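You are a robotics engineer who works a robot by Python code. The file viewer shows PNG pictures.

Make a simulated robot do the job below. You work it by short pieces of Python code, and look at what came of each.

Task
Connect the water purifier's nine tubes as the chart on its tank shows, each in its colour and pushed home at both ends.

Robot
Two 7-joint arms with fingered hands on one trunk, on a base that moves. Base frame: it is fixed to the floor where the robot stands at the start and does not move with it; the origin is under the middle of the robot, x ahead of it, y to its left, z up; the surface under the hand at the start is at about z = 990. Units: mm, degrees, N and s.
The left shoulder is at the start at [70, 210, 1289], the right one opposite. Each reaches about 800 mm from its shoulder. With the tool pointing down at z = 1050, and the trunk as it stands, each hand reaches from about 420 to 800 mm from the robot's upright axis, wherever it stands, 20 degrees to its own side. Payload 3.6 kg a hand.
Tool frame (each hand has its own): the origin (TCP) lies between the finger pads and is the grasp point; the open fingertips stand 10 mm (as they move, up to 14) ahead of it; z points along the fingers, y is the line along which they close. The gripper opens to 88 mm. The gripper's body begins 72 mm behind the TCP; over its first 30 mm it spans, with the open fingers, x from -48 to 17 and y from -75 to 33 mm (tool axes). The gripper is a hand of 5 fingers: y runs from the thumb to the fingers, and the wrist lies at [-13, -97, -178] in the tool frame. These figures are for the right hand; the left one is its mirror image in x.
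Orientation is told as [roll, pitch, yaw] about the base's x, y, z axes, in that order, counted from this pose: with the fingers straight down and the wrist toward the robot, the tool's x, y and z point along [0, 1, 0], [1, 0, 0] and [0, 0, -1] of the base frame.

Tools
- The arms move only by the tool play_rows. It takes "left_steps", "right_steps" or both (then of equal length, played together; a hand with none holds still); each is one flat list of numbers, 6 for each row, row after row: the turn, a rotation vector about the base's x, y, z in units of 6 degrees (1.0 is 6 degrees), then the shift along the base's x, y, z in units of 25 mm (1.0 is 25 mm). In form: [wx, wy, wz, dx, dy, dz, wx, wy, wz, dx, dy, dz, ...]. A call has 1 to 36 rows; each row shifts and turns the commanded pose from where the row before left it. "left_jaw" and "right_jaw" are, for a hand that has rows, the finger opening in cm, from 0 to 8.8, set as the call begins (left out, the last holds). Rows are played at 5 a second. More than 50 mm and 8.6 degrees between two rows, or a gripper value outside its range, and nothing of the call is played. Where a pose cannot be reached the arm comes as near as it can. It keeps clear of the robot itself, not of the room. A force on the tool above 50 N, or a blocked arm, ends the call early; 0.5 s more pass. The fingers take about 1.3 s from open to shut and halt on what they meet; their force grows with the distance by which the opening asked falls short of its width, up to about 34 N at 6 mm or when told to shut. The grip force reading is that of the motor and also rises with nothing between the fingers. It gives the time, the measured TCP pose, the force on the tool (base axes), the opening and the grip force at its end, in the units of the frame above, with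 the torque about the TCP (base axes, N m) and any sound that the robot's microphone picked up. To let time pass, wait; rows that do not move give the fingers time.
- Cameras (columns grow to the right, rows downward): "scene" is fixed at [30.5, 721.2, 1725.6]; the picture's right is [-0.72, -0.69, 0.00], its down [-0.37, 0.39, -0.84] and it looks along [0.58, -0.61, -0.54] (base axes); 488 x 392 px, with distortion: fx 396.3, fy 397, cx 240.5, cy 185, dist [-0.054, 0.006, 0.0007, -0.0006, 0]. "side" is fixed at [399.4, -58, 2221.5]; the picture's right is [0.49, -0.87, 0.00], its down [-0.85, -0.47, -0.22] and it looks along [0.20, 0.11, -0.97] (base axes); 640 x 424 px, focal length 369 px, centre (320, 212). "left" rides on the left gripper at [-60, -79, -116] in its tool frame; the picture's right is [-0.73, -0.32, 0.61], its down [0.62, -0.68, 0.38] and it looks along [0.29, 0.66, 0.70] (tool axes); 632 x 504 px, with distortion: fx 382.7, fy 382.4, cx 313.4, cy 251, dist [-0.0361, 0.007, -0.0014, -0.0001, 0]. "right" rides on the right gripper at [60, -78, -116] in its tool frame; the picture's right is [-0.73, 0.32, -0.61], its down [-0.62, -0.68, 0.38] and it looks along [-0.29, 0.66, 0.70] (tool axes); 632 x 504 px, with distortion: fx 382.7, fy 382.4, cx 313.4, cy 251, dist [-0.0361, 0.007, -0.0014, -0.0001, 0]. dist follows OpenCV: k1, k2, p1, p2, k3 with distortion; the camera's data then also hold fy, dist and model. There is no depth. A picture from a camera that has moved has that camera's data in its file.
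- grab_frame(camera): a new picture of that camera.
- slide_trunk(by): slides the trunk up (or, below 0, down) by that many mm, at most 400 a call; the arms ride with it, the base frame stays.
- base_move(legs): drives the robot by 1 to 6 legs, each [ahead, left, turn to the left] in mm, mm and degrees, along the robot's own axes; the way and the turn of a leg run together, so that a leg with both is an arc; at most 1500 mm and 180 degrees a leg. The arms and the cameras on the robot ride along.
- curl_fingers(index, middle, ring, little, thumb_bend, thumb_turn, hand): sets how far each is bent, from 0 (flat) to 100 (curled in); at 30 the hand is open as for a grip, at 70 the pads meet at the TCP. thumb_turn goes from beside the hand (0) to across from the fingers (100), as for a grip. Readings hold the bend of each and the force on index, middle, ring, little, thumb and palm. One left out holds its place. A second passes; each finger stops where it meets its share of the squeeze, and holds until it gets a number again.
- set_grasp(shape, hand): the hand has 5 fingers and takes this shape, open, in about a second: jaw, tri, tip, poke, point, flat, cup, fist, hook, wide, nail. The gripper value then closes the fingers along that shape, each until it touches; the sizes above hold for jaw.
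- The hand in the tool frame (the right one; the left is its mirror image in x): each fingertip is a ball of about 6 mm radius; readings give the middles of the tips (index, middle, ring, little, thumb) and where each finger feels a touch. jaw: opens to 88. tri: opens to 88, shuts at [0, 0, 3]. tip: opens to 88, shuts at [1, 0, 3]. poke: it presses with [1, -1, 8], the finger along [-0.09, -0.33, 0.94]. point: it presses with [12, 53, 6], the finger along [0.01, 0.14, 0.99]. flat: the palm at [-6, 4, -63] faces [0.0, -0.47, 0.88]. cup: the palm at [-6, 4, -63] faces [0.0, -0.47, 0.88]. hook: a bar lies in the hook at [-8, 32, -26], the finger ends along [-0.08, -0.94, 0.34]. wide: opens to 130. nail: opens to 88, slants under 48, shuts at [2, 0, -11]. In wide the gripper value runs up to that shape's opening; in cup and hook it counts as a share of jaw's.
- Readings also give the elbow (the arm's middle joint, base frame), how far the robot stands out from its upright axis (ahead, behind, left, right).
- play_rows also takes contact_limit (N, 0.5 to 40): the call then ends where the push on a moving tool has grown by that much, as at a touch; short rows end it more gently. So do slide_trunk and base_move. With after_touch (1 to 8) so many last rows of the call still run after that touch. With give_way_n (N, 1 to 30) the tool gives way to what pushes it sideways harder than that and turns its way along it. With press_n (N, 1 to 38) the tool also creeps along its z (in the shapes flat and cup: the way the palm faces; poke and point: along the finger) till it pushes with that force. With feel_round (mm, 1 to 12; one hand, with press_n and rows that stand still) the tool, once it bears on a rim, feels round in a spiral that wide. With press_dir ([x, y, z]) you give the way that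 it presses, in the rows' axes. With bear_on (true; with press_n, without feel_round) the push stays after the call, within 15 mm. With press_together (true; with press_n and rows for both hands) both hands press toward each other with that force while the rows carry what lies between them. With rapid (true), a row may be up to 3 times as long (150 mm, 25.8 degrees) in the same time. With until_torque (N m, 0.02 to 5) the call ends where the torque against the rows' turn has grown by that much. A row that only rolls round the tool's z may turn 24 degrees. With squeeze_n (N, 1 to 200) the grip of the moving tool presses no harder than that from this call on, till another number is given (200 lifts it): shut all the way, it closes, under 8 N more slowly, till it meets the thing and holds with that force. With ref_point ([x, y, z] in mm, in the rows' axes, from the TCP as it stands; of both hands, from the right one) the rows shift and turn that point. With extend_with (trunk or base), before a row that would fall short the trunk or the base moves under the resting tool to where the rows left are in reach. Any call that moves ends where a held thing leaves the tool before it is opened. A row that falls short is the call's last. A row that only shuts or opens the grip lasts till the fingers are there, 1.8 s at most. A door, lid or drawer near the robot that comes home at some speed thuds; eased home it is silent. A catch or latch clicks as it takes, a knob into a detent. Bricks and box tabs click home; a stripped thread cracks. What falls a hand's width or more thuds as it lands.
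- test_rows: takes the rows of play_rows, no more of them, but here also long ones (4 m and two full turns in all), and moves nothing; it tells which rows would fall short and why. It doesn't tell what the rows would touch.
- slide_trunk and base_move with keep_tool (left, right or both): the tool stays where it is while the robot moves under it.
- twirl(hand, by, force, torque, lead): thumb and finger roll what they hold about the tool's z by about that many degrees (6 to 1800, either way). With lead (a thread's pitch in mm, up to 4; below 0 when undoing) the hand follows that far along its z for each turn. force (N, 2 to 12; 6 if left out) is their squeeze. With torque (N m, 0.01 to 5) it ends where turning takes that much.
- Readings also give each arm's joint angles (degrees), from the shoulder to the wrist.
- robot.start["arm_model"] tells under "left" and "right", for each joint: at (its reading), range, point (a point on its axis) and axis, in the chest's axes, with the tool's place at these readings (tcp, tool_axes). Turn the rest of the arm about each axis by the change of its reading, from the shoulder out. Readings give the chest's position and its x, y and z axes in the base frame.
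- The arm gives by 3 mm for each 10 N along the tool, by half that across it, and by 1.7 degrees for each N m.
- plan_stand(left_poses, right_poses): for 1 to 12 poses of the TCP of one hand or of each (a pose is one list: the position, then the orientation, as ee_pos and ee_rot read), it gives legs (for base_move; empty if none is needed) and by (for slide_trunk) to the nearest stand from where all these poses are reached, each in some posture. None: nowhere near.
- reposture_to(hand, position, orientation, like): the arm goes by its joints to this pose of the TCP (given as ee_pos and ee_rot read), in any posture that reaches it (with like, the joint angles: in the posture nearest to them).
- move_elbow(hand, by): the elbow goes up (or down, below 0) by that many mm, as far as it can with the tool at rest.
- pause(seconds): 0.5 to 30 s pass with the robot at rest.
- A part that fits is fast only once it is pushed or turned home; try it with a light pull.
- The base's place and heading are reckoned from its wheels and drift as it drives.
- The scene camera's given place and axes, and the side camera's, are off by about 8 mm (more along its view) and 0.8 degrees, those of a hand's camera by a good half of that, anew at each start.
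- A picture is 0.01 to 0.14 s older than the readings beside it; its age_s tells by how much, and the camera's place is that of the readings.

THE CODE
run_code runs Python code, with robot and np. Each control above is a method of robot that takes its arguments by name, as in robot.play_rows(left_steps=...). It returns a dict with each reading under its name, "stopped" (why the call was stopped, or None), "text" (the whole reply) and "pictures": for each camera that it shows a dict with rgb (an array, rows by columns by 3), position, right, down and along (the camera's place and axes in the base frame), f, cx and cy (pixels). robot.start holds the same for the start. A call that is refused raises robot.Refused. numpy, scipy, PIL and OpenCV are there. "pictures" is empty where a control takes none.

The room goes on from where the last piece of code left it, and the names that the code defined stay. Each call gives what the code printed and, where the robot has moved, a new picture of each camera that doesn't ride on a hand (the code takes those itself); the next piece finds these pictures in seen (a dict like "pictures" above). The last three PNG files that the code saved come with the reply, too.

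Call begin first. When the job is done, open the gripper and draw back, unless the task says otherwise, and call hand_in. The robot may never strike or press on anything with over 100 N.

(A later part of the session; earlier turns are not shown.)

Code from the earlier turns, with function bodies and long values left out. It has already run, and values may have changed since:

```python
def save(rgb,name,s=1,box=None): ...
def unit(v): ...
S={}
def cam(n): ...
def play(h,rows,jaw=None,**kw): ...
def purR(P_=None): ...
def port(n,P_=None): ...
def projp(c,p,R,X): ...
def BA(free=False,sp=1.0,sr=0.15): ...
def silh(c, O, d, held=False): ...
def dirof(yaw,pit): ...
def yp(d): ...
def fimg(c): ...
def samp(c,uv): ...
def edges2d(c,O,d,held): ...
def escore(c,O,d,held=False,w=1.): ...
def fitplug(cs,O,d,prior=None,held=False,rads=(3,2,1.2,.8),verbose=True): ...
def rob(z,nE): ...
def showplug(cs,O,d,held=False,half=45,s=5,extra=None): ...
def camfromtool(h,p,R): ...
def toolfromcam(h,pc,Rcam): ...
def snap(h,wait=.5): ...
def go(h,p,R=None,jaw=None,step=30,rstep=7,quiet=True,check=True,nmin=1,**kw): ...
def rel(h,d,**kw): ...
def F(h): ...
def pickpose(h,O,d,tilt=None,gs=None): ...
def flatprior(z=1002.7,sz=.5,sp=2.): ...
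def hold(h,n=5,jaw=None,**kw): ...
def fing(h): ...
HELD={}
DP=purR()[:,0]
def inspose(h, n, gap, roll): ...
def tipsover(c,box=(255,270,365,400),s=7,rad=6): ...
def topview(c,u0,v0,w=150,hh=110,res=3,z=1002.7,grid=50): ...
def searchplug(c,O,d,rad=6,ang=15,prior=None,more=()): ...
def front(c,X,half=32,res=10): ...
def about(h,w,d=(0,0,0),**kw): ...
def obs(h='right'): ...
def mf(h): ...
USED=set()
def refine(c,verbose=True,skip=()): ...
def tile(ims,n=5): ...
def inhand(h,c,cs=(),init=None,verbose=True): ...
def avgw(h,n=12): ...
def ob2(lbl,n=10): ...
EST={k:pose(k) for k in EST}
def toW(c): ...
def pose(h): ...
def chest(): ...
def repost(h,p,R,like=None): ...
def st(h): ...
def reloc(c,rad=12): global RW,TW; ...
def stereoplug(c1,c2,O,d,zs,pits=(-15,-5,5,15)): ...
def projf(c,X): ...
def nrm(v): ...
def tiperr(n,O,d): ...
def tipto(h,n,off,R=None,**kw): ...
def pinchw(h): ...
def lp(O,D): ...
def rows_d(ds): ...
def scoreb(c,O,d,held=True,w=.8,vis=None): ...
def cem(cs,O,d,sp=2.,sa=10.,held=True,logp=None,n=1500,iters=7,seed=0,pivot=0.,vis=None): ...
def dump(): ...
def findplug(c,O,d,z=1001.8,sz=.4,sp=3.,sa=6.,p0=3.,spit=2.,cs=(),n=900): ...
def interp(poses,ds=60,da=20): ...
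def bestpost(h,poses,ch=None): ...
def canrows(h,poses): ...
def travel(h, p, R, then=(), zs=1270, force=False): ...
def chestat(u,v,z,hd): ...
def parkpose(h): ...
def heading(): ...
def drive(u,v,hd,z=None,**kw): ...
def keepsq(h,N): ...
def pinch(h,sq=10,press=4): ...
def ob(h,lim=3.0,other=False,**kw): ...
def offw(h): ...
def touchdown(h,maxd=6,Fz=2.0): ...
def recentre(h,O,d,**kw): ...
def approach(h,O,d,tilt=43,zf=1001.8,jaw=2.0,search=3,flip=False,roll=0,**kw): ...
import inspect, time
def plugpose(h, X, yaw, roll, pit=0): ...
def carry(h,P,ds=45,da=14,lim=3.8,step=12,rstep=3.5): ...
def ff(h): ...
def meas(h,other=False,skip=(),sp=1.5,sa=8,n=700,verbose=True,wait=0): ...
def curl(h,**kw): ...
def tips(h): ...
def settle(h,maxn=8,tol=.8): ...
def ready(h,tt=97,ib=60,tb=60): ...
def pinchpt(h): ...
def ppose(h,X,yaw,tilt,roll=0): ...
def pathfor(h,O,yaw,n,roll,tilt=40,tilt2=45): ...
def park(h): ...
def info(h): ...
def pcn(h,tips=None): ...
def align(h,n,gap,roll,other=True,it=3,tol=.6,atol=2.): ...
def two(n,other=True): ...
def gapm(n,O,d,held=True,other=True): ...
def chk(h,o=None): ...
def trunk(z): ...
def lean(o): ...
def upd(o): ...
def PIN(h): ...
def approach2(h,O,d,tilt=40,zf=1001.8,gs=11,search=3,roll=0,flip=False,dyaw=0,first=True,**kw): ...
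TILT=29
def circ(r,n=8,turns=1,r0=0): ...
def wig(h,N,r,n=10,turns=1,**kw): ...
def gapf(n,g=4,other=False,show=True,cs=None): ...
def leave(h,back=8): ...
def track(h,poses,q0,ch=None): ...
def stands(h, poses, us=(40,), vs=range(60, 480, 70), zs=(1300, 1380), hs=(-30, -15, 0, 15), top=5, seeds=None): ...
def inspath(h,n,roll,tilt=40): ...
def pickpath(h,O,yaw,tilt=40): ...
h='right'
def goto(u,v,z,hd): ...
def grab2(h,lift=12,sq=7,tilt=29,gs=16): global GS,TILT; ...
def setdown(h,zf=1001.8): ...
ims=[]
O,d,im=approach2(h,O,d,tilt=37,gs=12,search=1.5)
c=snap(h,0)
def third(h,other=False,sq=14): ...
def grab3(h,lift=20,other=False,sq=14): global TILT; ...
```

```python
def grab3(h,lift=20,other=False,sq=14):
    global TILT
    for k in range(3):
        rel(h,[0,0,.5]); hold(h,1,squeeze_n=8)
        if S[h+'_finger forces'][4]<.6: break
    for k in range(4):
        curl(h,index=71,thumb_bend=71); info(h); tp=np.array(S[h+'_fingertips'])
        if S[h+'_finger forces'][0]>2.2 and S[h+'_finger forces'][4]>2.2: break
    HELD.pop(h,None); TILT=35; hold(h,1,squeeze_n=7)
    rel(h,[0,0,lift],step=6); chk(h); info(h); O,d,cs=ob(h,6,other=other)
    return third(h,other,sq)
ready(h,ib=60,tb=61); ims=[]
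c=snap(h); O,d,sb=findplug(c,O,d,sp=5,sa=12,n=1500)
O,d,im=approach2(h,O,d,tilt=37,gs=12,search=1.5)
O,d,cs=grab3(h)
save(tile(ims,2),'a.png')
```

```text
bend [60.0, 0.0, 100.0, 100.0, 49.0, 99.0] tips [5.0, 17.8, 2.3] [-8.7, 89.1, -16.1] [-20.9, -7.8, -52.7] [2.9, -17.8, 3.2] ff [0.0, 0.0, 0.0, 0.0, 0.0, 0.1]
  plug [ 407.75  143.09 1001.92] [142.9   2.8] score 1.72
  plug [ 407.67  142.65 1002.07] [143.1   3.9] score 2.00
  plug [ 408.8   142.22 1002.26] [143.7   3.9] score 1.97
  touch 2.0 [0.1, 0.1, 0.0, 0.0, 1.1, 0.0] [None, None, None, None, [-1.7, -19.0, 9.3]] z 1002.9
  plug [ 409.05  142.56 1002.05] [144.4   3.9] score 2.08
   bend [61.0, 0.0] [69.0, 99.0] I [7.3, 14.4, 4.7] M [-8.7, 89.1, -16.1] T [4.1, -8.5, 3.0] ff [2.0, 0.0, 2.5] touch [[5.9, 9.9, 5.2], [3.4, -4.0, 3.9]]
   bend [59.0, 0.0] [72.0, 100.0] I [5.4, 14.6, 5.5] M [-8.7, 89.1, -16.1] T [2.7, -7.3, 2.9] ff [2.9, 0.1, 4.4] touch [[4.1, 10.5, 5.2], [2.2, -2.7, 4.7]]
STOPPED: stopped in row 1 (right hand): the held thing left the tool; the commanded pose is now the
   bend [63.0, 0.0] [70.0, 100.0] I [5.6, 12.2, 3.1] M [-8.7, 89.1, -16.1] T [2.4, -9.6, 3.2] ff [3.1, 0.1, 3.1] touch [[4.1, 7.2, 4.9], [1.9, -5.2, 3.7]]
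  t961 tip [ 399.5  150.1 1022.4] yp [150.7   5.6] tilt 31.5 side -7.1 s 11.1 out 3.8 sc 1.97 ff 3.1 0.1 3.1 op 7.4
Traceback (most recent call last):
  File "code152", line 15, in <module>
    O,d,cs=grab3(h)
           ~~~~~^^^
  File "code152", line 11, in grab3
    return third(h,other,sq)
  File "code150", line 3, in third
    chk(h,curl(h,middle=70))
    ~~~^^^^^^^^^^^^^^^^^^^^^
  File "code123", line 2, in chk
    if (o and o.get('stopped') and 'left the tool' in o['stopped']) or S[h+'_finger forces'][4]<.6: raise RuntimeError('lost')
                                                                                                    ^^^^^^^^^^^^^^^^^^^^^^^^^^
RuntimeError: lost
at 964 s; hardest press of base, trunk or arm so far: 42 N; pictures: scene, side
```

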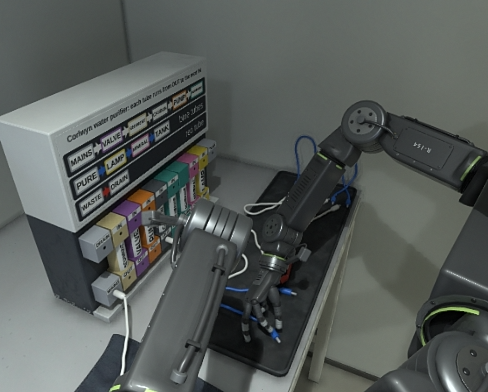

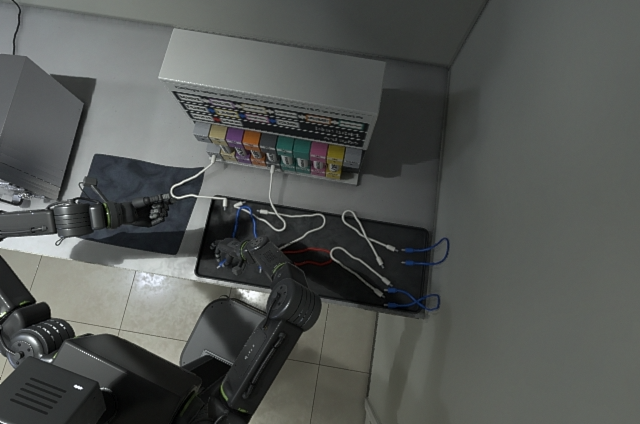

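```python
EST[h]=pose(h); rel(h,[10,-10,20],step=15)
upd(robot.set_grasp(shape='tip',hand=h)); hold(h,5,jaw=2.2,squeeze_n=20); ims=[]
c=snap(h); O,d,sb=findplug(c,O,d,sp=5,sa=12,n=1500)
O,d,im=approach2(h,O,d,tilt=40,gs=17.5,search=1.5)
O,d,cs=grab2(h,12,tilt=40,gs=17.5,sq=8); info(h)
save(im,'a.png'); save(cs[0]['rgb'],'b.png',1.5)
```

```text
plug [ 407.74  141.26 1002.1 ] [140.4   3.8] score 1.90
  plug [ 408.37  140.91 1002.07] [142.    3.6] score 1.99
  plug [ 408.2   142.24 1001.9 ] [142.6   3.3] score 1.89
  touch 1.6 [0.1, 0.0, 0.0, 0.0, 1.4, 0.0] [None, None, None, None, [-4.4, -18.8, 10.1]] z 1002.4
  plug [ 407.62  140.94 1002.22] [142.6   3.9] score 2.10
  t979 tip [ 396.5  144.9 1014.9] yp [148.8   3.9] tilt 36.0 side -6.3 s 16.5 out 2.0 sc 1.99 ff 5.8 0.1 5.6 op 0.2
   bend [63.0, 99.0] [69.0, 100.0] I [0.1, 8.8, 5.0] M [-7.4, -3.0, -47.3] T [-1.0, -11.2, 3.2] ff [5.8, 0.1, 5.6] touch [[0.3, 5.8, 4.5], [-0.4, -8.5, 4.5]]
at 979 s; hardest press of base, trunk or arm so far: 42 N; pictures: scene, side, a.png, b.png
```

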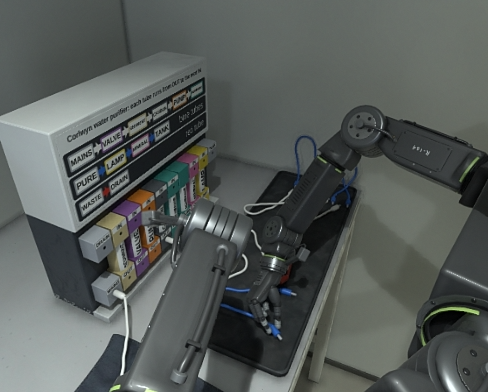

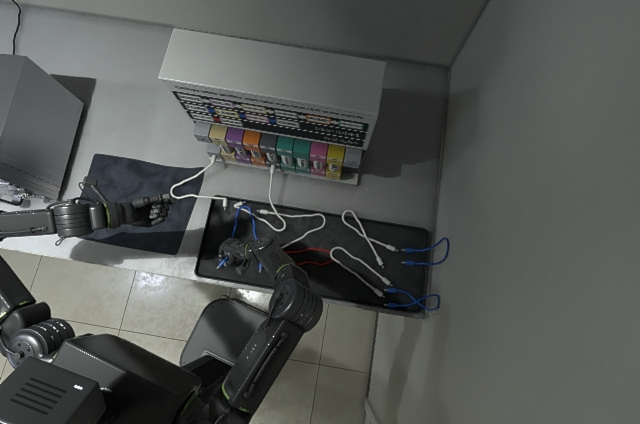

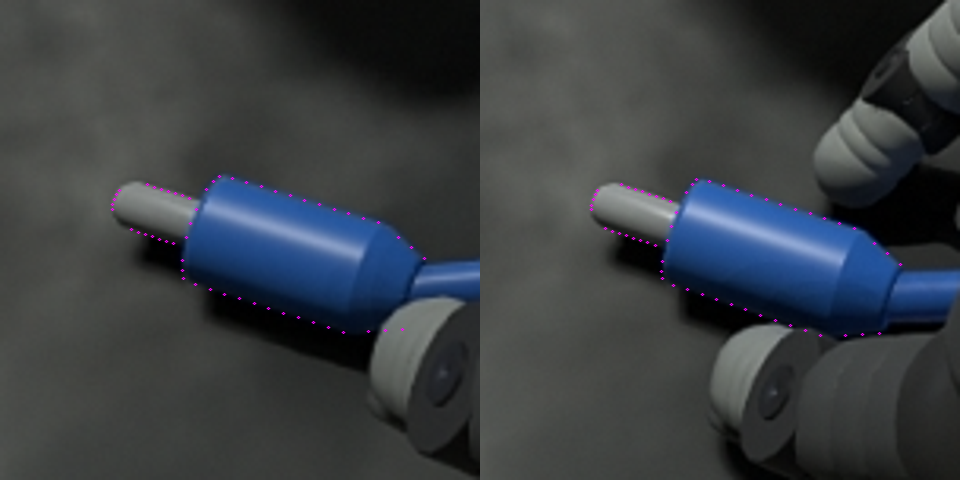

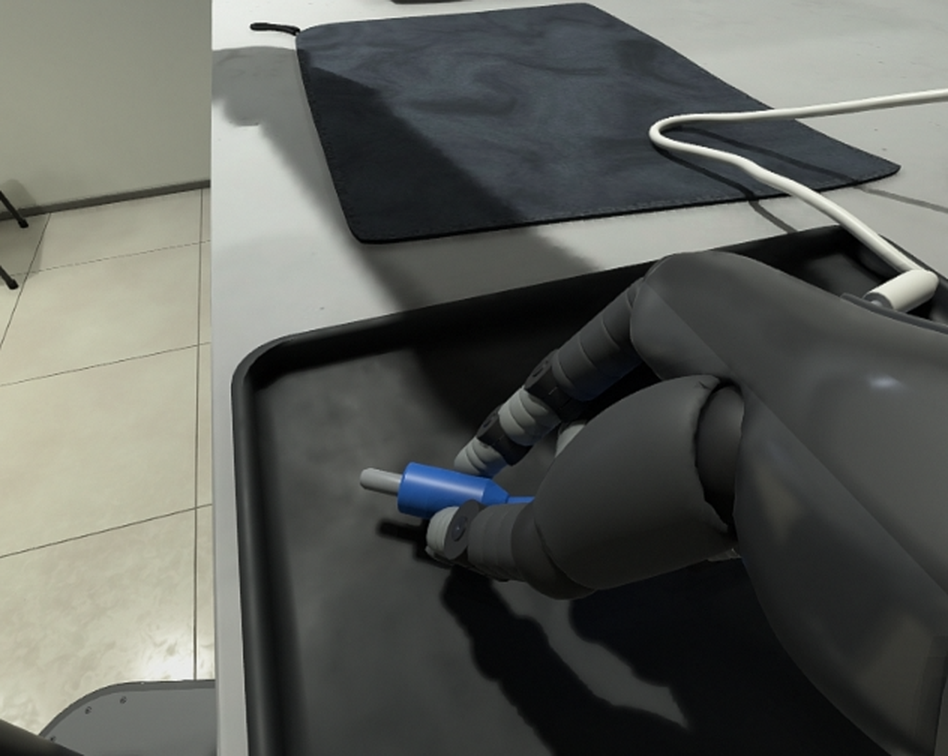

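```python
ims=[]; n='T9'
P=[ppose(h,[440,120,1110],140,38),ppose(h,[470,80,1200],110,38),ppose(h,[490,0,1225],60,38),ppose(h,[510,-100,1225],20,38),ppose(h,[600,-215,1215],0,38,8),inspose(h,n,30,8),inspose(h,n,-8,8)]
print(canrows(h,P))
O,d,cs=carry(h,P[:2],ds=50,da=20,lim=4.2); info(h)
save(tile(ims,5),'a.png',.6)
```

```text
(True, 'every row is in reach')
  t980 tip [ 405.8  139.8 1059.8] yp [147.9   3.4] tilt 36.1 side -6.3 s 15.8 out 2.4 sc 2.04 ff 5.9 0.0 5.6 op 2.7
  t982 tip [ 413.7  135.  1109.3] yp [146.9   1.6] tilt 36.0 side -6.7 s 15.7 out 1.5 sc 2.69 ff 5.9 0.0 5.6 op 2.7
  t983 tip [ 428.4  126.5 1139.3] yp [136.8   1.4] tilt 36.5 side -6.9 s 15.7 out 1.2 sc 2.68 ff 6.0 0.0 5.7 op 2.7
  t984 tip [ 442.   114.1 1168.1] yp [126.9   1.8] tilt 36.1 side -6.7 s 15.8 out 1.7 sc 2.61 ff 5.9 0.0 5.7 op 2.7
  t985 tip [ 454.3  105.  1200. ] yp [116.6   2.3] tilt 35.9 side -7.0 s 15.7 out 1.5 sc 2.26 ff 5.8 0.1 5.7 op 2.7
   bend [64.0, 98.0] [68.0, 100.0] I [1.5, 9.2, 4.9] M [-7.3, -2.5, -46.3] T [-0.8, -12.0, 2.4] ff [5.8, 0.1, 5.7] touch [[-0.9, 5.3, 4.6], [-0.7, -8.2, 3.6]]
at 985 s; hardest press of base, trunk or arm so far: 42 N; pictures: scene, side, a.png
```

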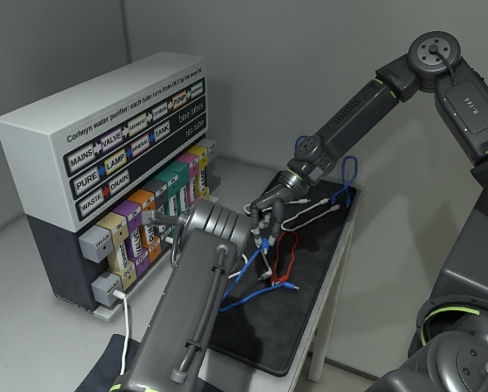

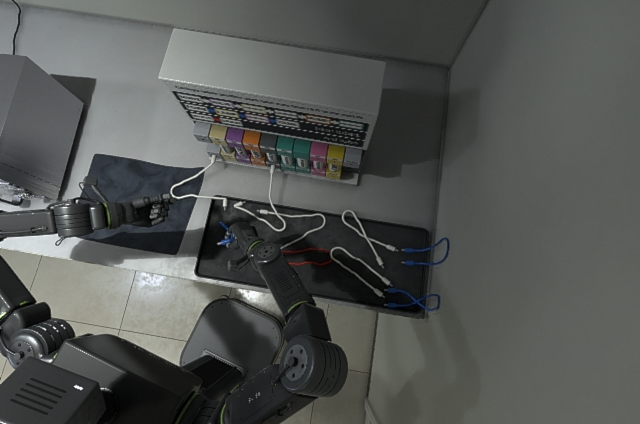

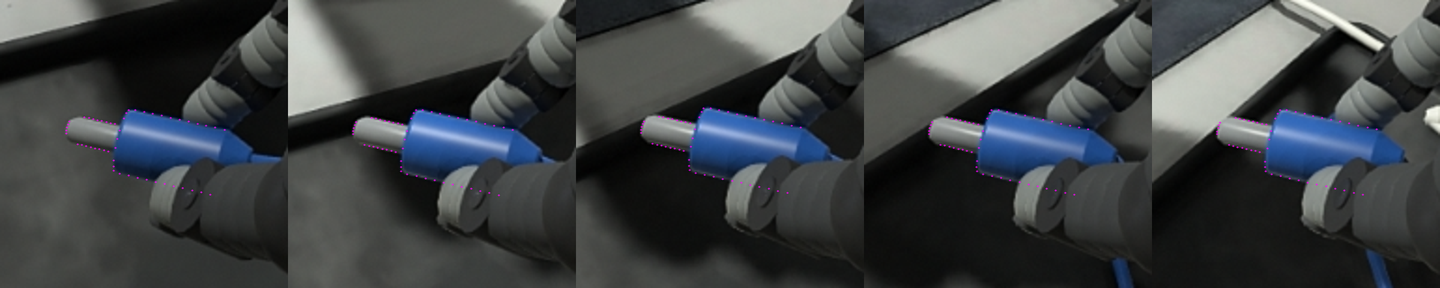

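```python
ims=[]
O,d,cs=carry(h,P[2:4],ds=50,da=20,lim=4.2)
O,d,cs=carry(h,[P[4]],ds=50,da=20,lim=4.2)
O,d,cs=carry(h,[inspose(h,n,30,8)],ds=50,da=20,lim=4.2)
save(tile(ims,6),'a.png',.5); save(cs[0]['rgb'],'b.png',1.5)
```

```text
t990 tip [ 468.7   81.9 1208.9] yp [99.6  2.8] tilt 35.4 side -6.6 s 15.7 out 1.7 sc 2.08 ff 5.8 0.0 5.7 op 2.7
  t992 tip [ 486.2   56.2 1215. ] yp [83.2  2.3] tilt 35.8 side -6.5 s 15.9 out 2.3 sc 1.96 ff 5.8 0.0 5.6 op 2.7
  t994 tip [ 501.    26.4 1221.2] yp [63. -3.] tilt 40.6 side -3.2 s 15.9 out 2.5 sc 1.69 ff 5.7 0.1 5.6 op 2.7
  t997 tip [ 514.3   -9.5 1220.3] yp [51.9 -0.4] tilt 38.6 side -5.1 s 15.8 out 2.9 sc 1.54 ff 5.5 0.0 5.4 op 3.7
  t999 tip [ 525.   -46.6 1224.2] yp [40.2  3.6] tilt 34.5 side -6.9 s 15.8 out 3.0 sc 1.52 ff 5.6 0.0 5.2 op 3.8
  t1001 tip [ 535.6  -85.3 1221.7] yp [25.5  0.5] tilt 37.5 side -5.6 s 16.0 out 3.1 sc 1.62 ff 5.4 0.0 5.3 op 3.8
  t1003 tip [ 567.1 -127.7 1220.6] yp [20.3  4.5] tilt 34.3 side -6.9 s 15.7 out 2.8 sc 1.47 ff 5.3 0.1 5.2 op 3.8
  t1005 tip [ 598.1 -168.7 1216.3] yp [11.5  2.2] tilt 36.6 side -5.3 s 16.0 out 3.5 sc 1.49 ff 4.9 0.0 5.1 op 3.8
  t1007 tip [ 629.2 -210.2 1211.1] yp [5.3 2.3] tilt 36.4 side -5.2 s 15.8 out 3.3 sc 1.50 ff 4.8 0.1 4.9 op 4.0
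  t1008 tip [ 673.6 -219.6 1201. ] yp [1.7 1.8] tilt 35.7 side -5.4 s 15.9 out 3.8 sc 1.47 ff 4.7 0.0 4.9 op 4.0
  t1010 tip [ 717.2 -229.3 1191. ] yp [-1.7 -0.1] tilt 36.6 side -5.0 s 16.0 out 3.6 sc 1.52 ff 4.8 0.1 5.0 op 4.0
at 1010 s; hardest press of base, trunk or arm so far: 42 N; pictures: scene, side, a.png, b.png
```

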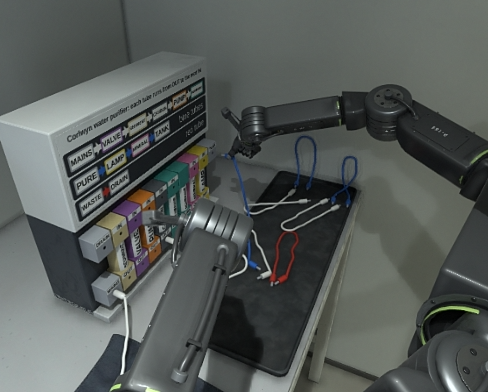

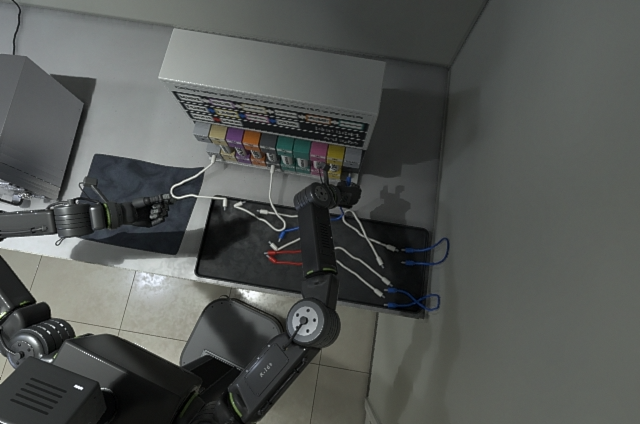

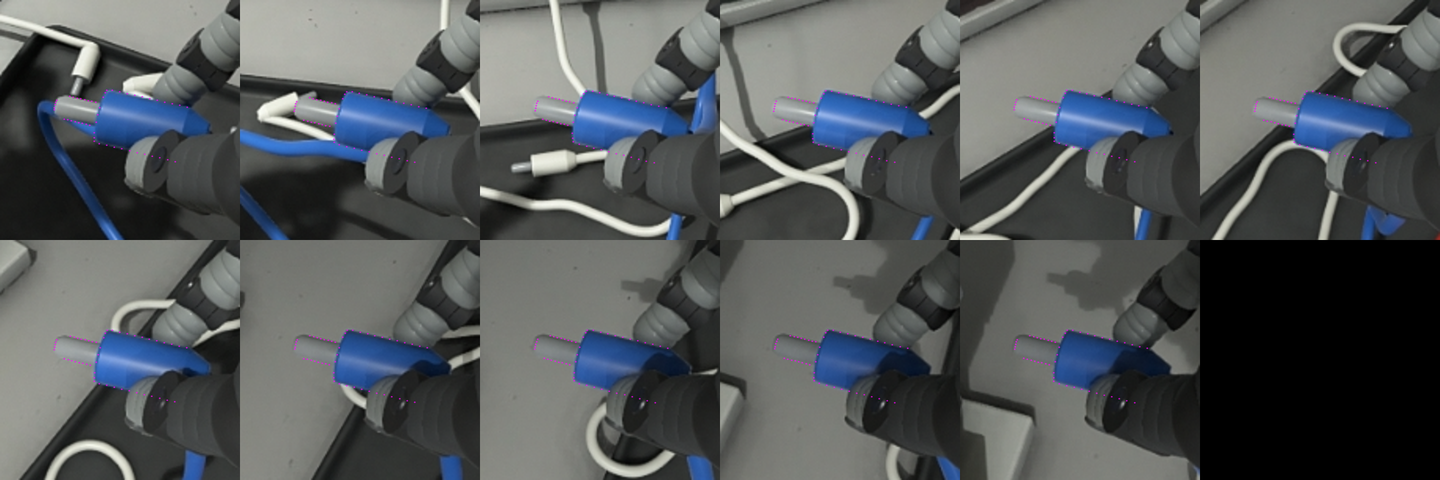

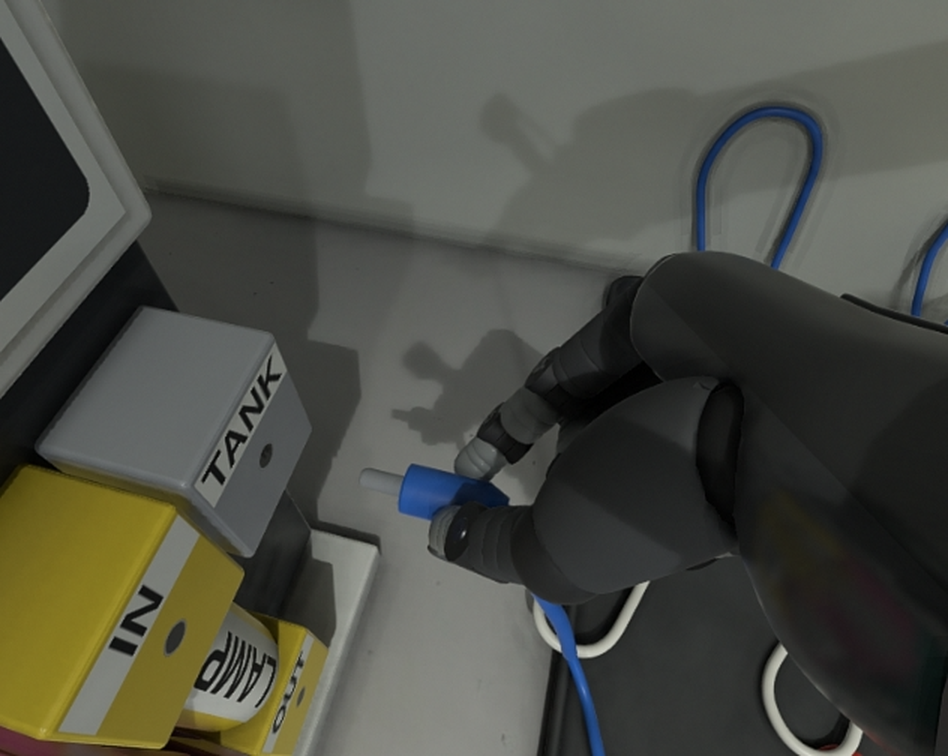

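```python
src=inspect.getsource(refine).replace('len(ob)<2','len(ob)<1'); exec(src)
def aim(h,n,roll,gap=7,other=False):
    es=[]
    for k in range(3):
        p,R=inspose(h,n,gap,roll); go(h,p,R,step=6,rstep=2.5); hold(h,2)
        O,d,cs=ob(h,6,other=other,sp=.8,sa=3); e=tiperr(n,O,d); a=yp(purR().T@d)
        if np.hypot(e[1],e[2])<1.6 and np.hypot(*a)<4: break
    print('  aim',np.round(e,1),np.round(a,1)); return e
def feed(h,n,e,sq=8):
    hold(h,3); F0=mf(h); Rp=purR()
    play(h,rows_d([Rp@np.array([-e[0]-2,-e[1],-e[2]])/3]*3)+[[0]*6]*2); adv=-2
    for k in range(6):
        o=play(h,rows_d([DP*.7]*2)+[[0]*6]*3,squeeze_n=sq); chk(h,o); adv+=1.4; f=Rp.T@(mf(h)-F0); print('   adv %.1f'%adv,np.round(f,1))
        if -f[0]>1.5: break
    return adv
ims=[]
e=aim(h,n,8); adv=feed(h,n,e); O,d=gapm(n,O,d,other=False); info(h)
save(tile(ims,4),'a.png',.8)
```

```text
t1013 tip [ 739.  -230.2 1189.8] yp [-1.5  0.4] tilt 35.9 side -4.9 s 16.0 out 4.1 sc 1.56 ff 4.8 0.0 4.8 op 4.0
  aim [-7.4 -0.7 -0.7] [-0.   0.4]
   adv -0.6 [ 0.1 -0.4 -0. ]
   adv 0.8 [ 0.1 -0.6 -0. ]
   adv 2.2 [ 0.2 -0.3  0.4]
   adv 3.6 [-1.2 -0.4  0.1]
   adv 5.0 [-2.9 -0.6  0.8]
   O [-7.5 -1.3 -2.4] [ 5.9 10.7] s 14.7 out 9.0 sc 1.72 F [-3.1 -0.   0.4] 9.3 0.1 8.9
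   bend [66.0, 100.0] [69.0, 100.0] I [2.4, 8.0, 4.1] M [-7.2, -1.9, -48.4] T [-0.3, -11.0, 2.7] ff [9.3, 0.1, 8.9] touch [[1.0, 4.6, 5.3], [-1.4, -7.1, 3.8]]
at 1021 s; hardest press of base, trunk or arm so far: 42 N; pictures: scene, side, a.png
```

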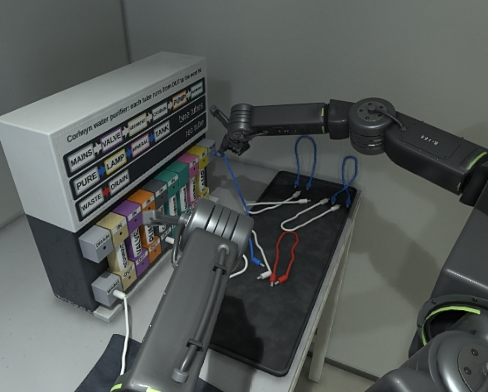

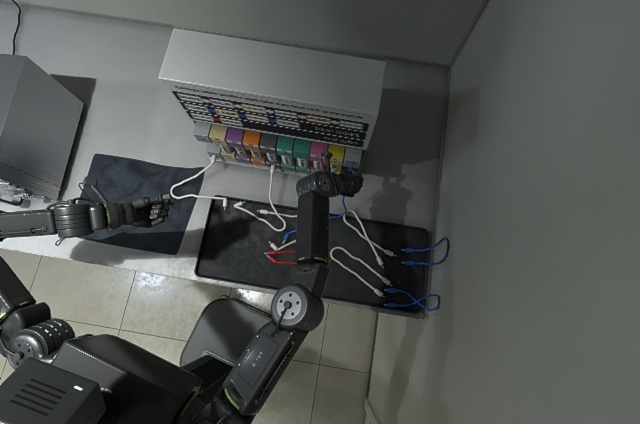

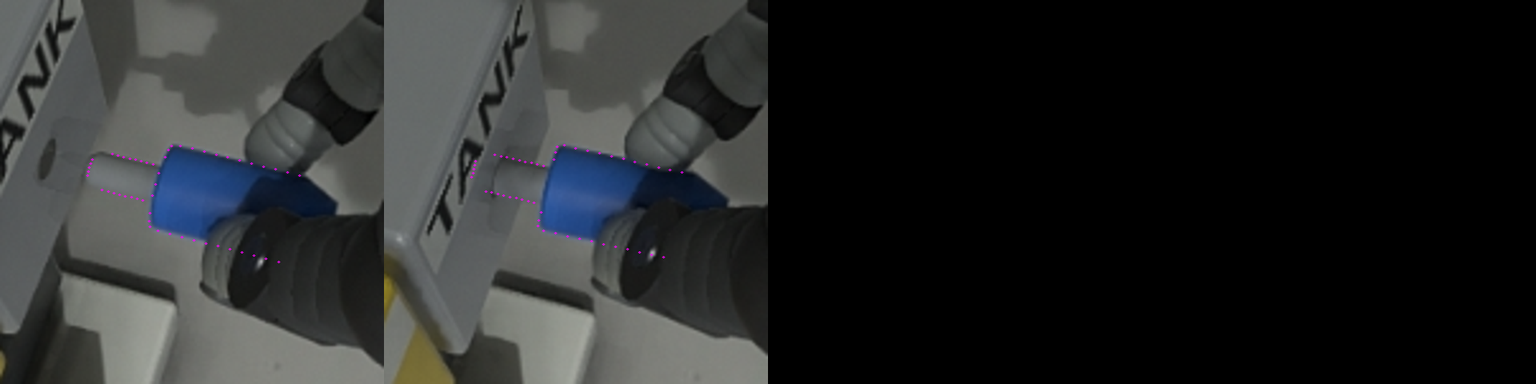

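```python
def gapf(n,g=4,other=False,show=True,cs=None,held=False):
    cs=two(n,other) if cs is None else cs
    def lp(O,D):
        t=O-((O-port(n))@DP/(D@DP))[:,None]*D-port(n); return -.02*(t**2).sum(1)-.01*(np.degrees(np.arccos(np.clip(D@DP,-1,1)))/3)**2
    O,d,sb=cem(cs,port(n)-DP*g,DP,np.array([2,.6,.6]),2,held=held,n=600,iters=6,vis=max(0,g-2),logp=lp)
    g=(port(n)-O)@DP; S['plug']=(O,d); s_=(O-cs[0]['tp']-cs[0]['tR']@pcn(h)[0])@DP; S['s']=s_; S['score']=sb
    print('   gap %.1f'%g,np.round(yp(purR().T@d),1),'sc %.2f s %.1f'%(sb,s_),'ff',S[h+'_finger forces'][0],S[h+'_finger forces'][4])
    if show: ims.append(showplug(cs,O,d,held))
    return g
def seat(h,n,Ns=(5,7.5,8.5),sq=8,goal=6.3):
    g=8
    for N in Ns:
        o=wig(h,N,1.5,squeeze_n=sq); chk(h,o); g=gapf(n,g,held=True)
        if g<goal or S['s']<9: break
    return g
def letgo(h,n,g,roll=5,tilt=52):
    f=max(0,-mf(h)@DP); play(h,rows_d([-DP*f*.5/3]*3)+[[0]*6]*2); hold(h,5,jaw=2.6); EST[h]=pose(h)
    p=EST[h][0]-DP*14+[0,0,14]; go(h,p,step=5,contact_limit=5)
    if np.linalg.norm(EST[h][0]-p)>5: go(h,p,step=5,contact_limit=5)
    p,R=ppose(h,port(n)-DP*(g+34),-1.4,tilt,roll); go(h,p+[-3,0,15],R,step=8,rstep=4); hold(h,2)
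    return gapf(n,g)
ims=[]; g=seat(h,n); g=letgo(h,n,g,8)
save(tile(ims,4),'a.png',.8)
```

```text
wig adv 3.5 F [-4.   0.5  0.1] []
   gap 5.7 [1.5 3. ] sc 1.67 s 15.5 ff 9.0 9.3
   gap 6.0 [0.1 4. ] sc 1.51 s 36.2 ff 0.0 0.0
at 1032 s; hardest press of base, trunk or arm so far: 42 N; pictures: scene, side, a.png
```

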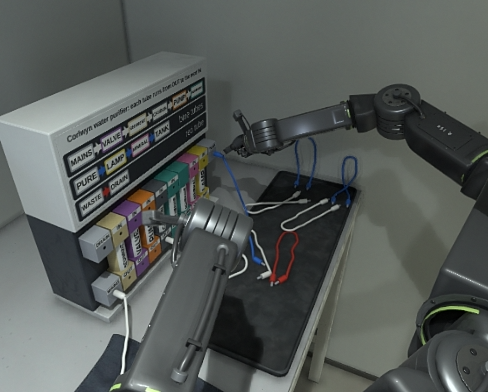

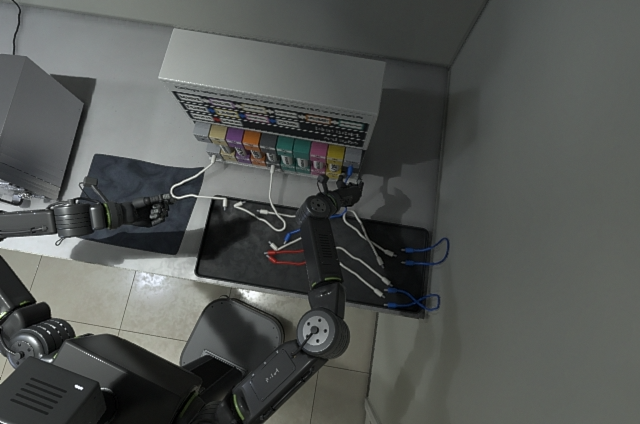

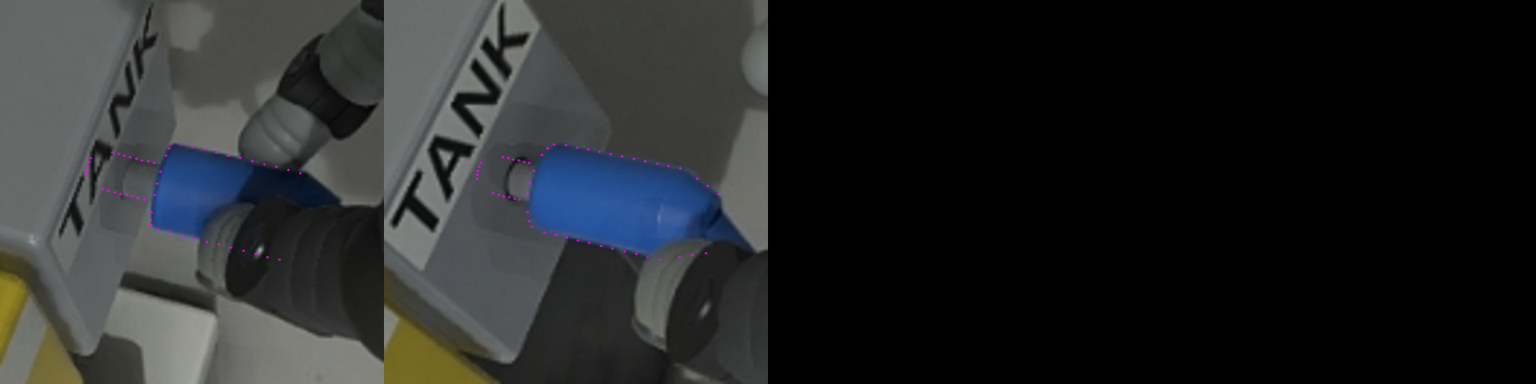

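```python
def home(h,n,g,roll=5,tilt=52,dz=-1.,Ns=(8,13,16,19)):
    p,R=ppose(h,port(n)-DP*(g+35)+[0,0,dz],-1.4,tilt,roll); go(h,p,R,step=4,contact_limit=3)
    hold(h,7,jaw=0,squeeze_n=9); snapd=False
    for N in Ns:
        o=wig(h,N,1.2); g=gapf(n,max(g-1,1) if 'heard' not in o else .5)
        if 'snap' in str(o.get('heard','')): snapd=True
        if snapd and g<1.2: break
        if -mf(h)@DP<N*.4: print('   no bearing'); break
    print('HOME' if snapd else 'NOT HOME',n,'gap %.1f'%g)
    if snapd: USED.add(n)
    return g,snapd
ims=[]; g,ok=home(h,n,g,8)
save(tile(ims,4),'a.png',.8)
```

```text
wig adv 4.1 F [-6.3 -2.3  1.7] []
   gap 2.9 [-6.6  0.6] sc 1.23 s 35.8 ff 0.1 0.0
   wig adv 5.7 F [-11.2  -4.9   2.9] []
   gap 1.8 [-6.3 -0.2] sc 1.01 s 32.6 ff 14.4 0.0
   wig adv 14.3 F [-8.3 -9.   5.3] []
   gap 5.6 [-9.7  2.2] sc 1.20 s 14.5 ff 15.7 14.8
   wig adv 11.6 F [-13.4 -11.1   7. ] []
   gap 6.5 [-4.8  4.3] sc 1.24 s 2.2 ff 29.3 0.1
NOT HOME T9 gap 6.5
at 1050 s; hardest press of base, trunk or arm so far: 42 N; pictures: scene, side, a.png
```

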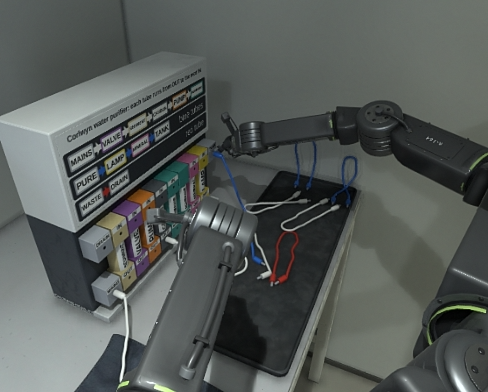

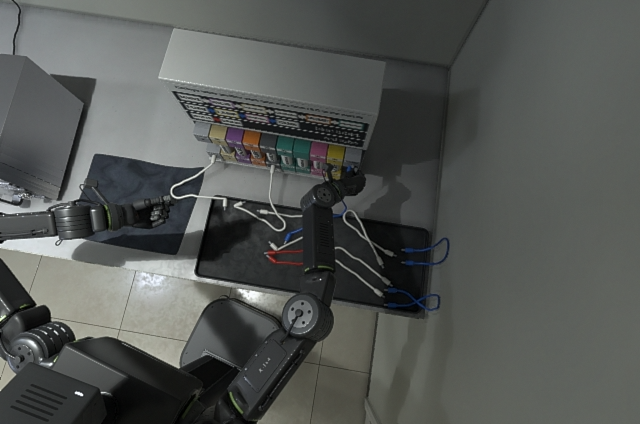

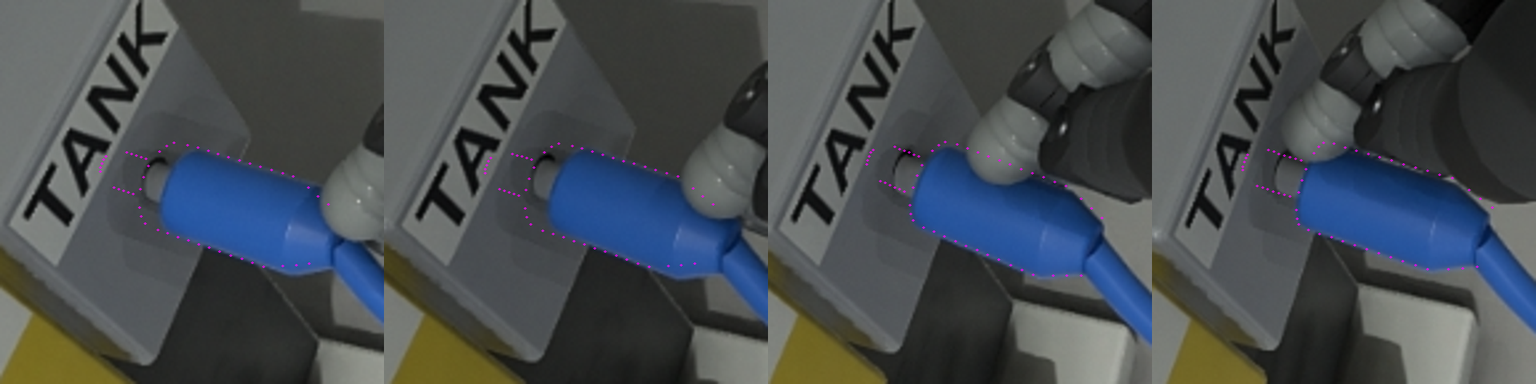

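```python
play(h,rows_d([-DP*3+[0,-1.2,1.0]]*4)+[[0]*6]*2); print(mf(h))
play(h,rows_d([-DP*3+[0,0,2.0]]*5)+[[0]*6]*2); print(mf(h))
hold(h,5,jaw=2.6,squeeze_n=20); EST[h]=pose(h)
p,R=ppose(h,port(n)-DP*(6+34),-1.4,50,8); go(h,p+[-3,0,16],R,step=6,rstep=4); hold(h,2)
ims=[]; g=gapf(n,6); save(ims[-1],'a.png'); save(cam(h)['rgb'],'b.png',1.5)
```

```text
[ 2.36 -7.73  4.56]
[ 0.12 -0.3  -0.03]
   gap 6.9 [-4.7  0.3] sc 1.49 s 36.6 ff 0.0 0.0
at 1057 s; hardest press of base, trunk or arm so far: 42 N; pictures: scene, side, a.png, b.png
```

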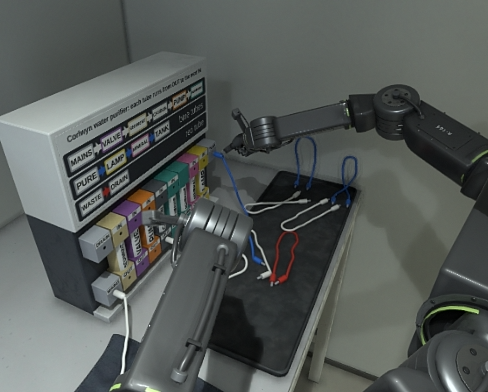

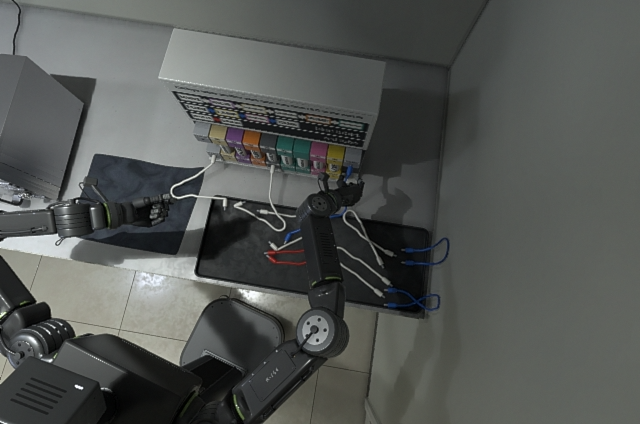

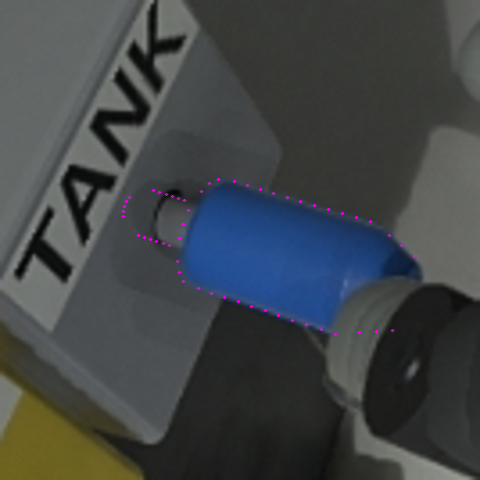

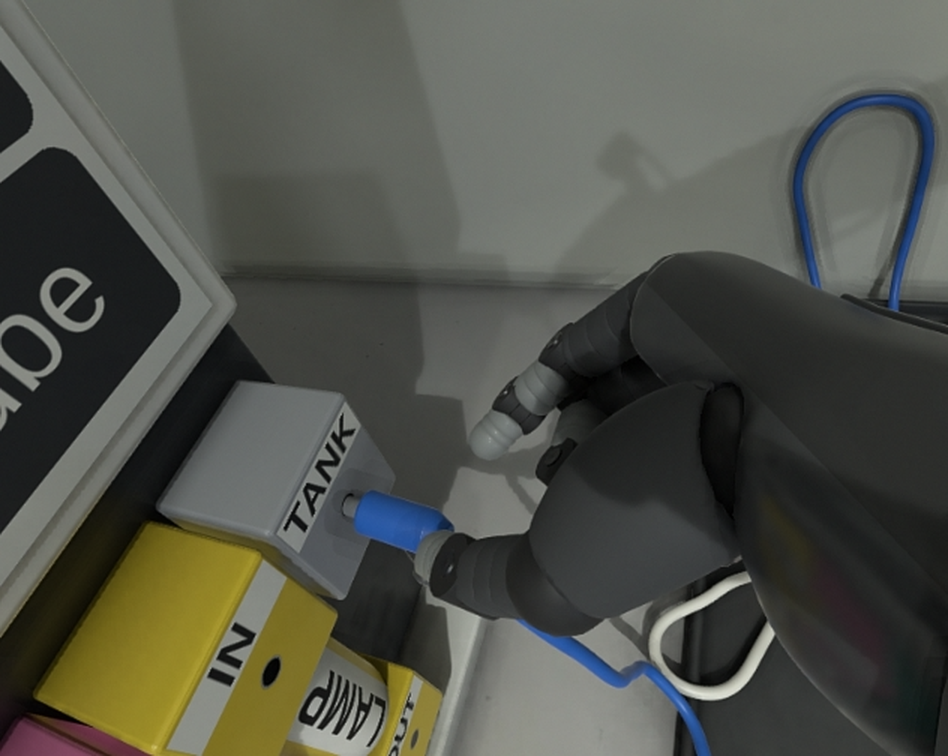

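```python
def helix(r,adv,n=8):
    EY_=purR()[:,1]; EZ_=purR()[:,2]; pts=[np.zeros(3)]
    for k in range(n+1):
        a=2*np.pi*k/n; pts.append(r*(np.cos(a)*EY_+np.sin(a)*EZ_)+DP*adv*min(1,(k+1)/4))
    pts.append(DP*adv); return rows_d(np.diff(pts,axis=0))
def pushin(h,n,g,F0,Fmax=19,r=1.0,step=2.,stopF=None,smin=12,maxit=14,sq=None,look=1):
    Rp=purR(); snapd=False; fbest=0
    for k in range(maxit):
        f=Rp.T@(mf(h)-F0); lat=np.clip(f*[0,1,1]*.7,-1.2,1.2); lat[np.abs(f)<.35]=0
        o=play(h,rows_d([Rp@lat])+helix(r,step)+[[0]*6]*3,**({'squeeze_n':sq} if sq else {})); f=Rp.T@(mf(h)-F0)
        snapd|='snap' in str(o.get('heard',''))
        print('  F',np.round(f,1),end=''); g=gapf(n,.5 if snapd else g,held=True)
        if snapd or o['stopped'] or -f[0]>Fmax or np.hypot(f[1],f[2])>3.5 or S['s']<smin or -f[0]<fbest-4: break
        if stopF and -f[0]>stopF: break
        fbest=max(fbest,-f[0])
    return g,snapd
def taper(h,n,g,roll=5,tilt=50,dz=-1.,s=26,sq=9):
    p,R=ppose(h,port(n)-DP*(g+s)+[0,0,dz],-1.4,tilt,roll); go(h,p+[0,0,8],R,step=5,contact_limit=3); go(h,p,R,step=3,contact_limit=3)
    hold(h,3); F0=mf(h); hold(h,8,jaw=0,squeeze_n=sq); hold(h,3); info(h); print('   F',np.round(mf(h)-F0,1)); return F0
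ims=[]; F0=taper(h,n,g,8); g=gapf(n,g,held=True)
save(ims[-1],'a.png')
```

```text
bend [68.0, 97.0] [67.0, 100.0] I [1.1, 8.1, 3.2] M [-6.9, -3.4, -44.9] T [0.4, -10.1, 2.6] ff [4.1, 0.0, 3.4] touch [[0.7, 4.9, 4.3], [1.1, -5.4, 5.1]]
   F [-1.  -0.4  0.2]
   gap 7.0 [-2.8  2.5] sc 1.48 s 25.9 ff 4.1 3.4
at 1064 s; hardest press of base, trunk or arm so far: 42 N; pictures: scene, side, a.png
```

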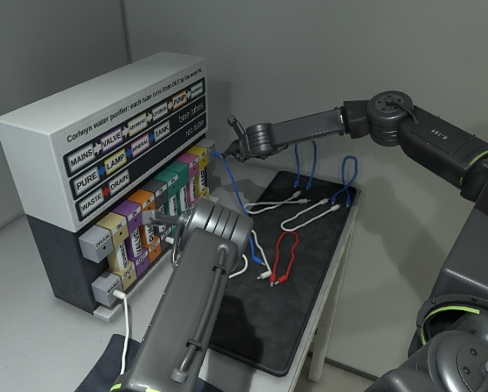

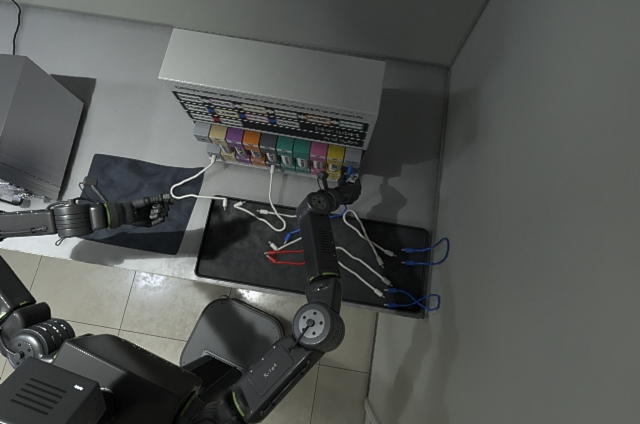

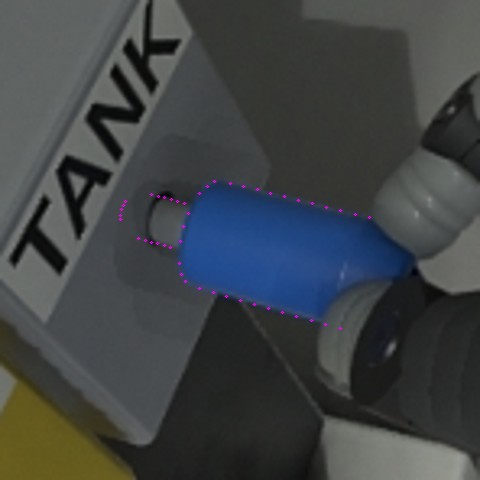

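```python
def touchw(h):
    t=S.get(h+'_touch'); tp=np.array(S[h+'_fingertips']); R=EST[h][1]
    if not t or not t[0] or not t[4]: return None
    up=unit(np.cross(DP,R[:,1])); up=up if up@R[:,2]<0 else -up   # toward the palm, across the axis
    a=[unit(R@(np.array(t[i])-tp[i]))@up for i in (0,4)]; return -12*np.mean(a)
def outw(h,n=4):
    v=[]
    for k in range(n):
        hold(h,1); x=touchw(h)
        if x is not None: v.append(x)
    return np.mean(v) if v else None
print('out',outw(h))
hold(h,4,jaw=2.0); rel(h,[0,0,-3],step=2); hold(h,3); F0=mf(h); hold(h,8,jaw=0,squeeze_n=9); hold(h,3); info(h); print('out',outw(h)); hold(h,3); print(mf(h)-F0)
ims=[]; g=gapf(n,g,held=True)
g,ok=pushin(h,n,g,F0,sq=10); info(h)
save(tile(ims,5),'a.png',.6)
```

```text
out 3.274705262815624
   bend [67.0, 100.0] [68.0, 100.0] I [0.9, 8.0, 4.4] M [-7.1, -2.8, -49.3] T [0.0, -8.7, 2.3] ff [8.0, 0.0, 6.8] touch [[1.5, 5.7, 4.0], [2.6, -5.3, 2.7]]
out -3.0330159839774584
[-1.94 -0.45  0.  ]
   gap 6.7 [-0.9  1.6] sc 1.58 s 26.4 ff 7.8 6.8
  F [-6.  -1.5  0.4]   gap 5.4 [1.7 2.5] sc 1.51 s 26.1 ff 11.3 7.7
  F [-9.2 -0.7  0.2]   gap 4.0 [4.6 4.3] sc 1.34 s 26.4 ff 11.8 9.0
  F [-11.8   0.5   0.2]   gap 5.0 [ 2.5 -0.9] sc 1.31 s 25.1 ff 12.7 10.2
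  F [-14.3  -0.7  -0.7]   gap 4.4 [2.5 0.3] sc 1.32 s 25.5 ff 14.3 9.9
  F [-16.3  -0.4  -0.6]   gap 4.2 [ 2.9 -0.7] sc 1.31 s 24.8 ff 15.2 10.7
HEARD snap
  F [-13.8  -0.6  -0.1]   gap 0.3 [1.9 0.8] sc 1.57 s 25.7 ff 14.0 9.3
   bend [67.0, 100.0] [67.0, 100.0] I [2.7, 8.1, 3.6] M [-7.1, -2.8, -49.3] T [-2.5, -9.5, 1.6] ff [14.0, 0.0, 9.3] touch [[3.2, 5.1, 3.6], [0.5, -6.1, 2.5]]
at 1091 s; hardest press of base, trunk or arm so far: 42 N; pictures: scene, side, a.png
```

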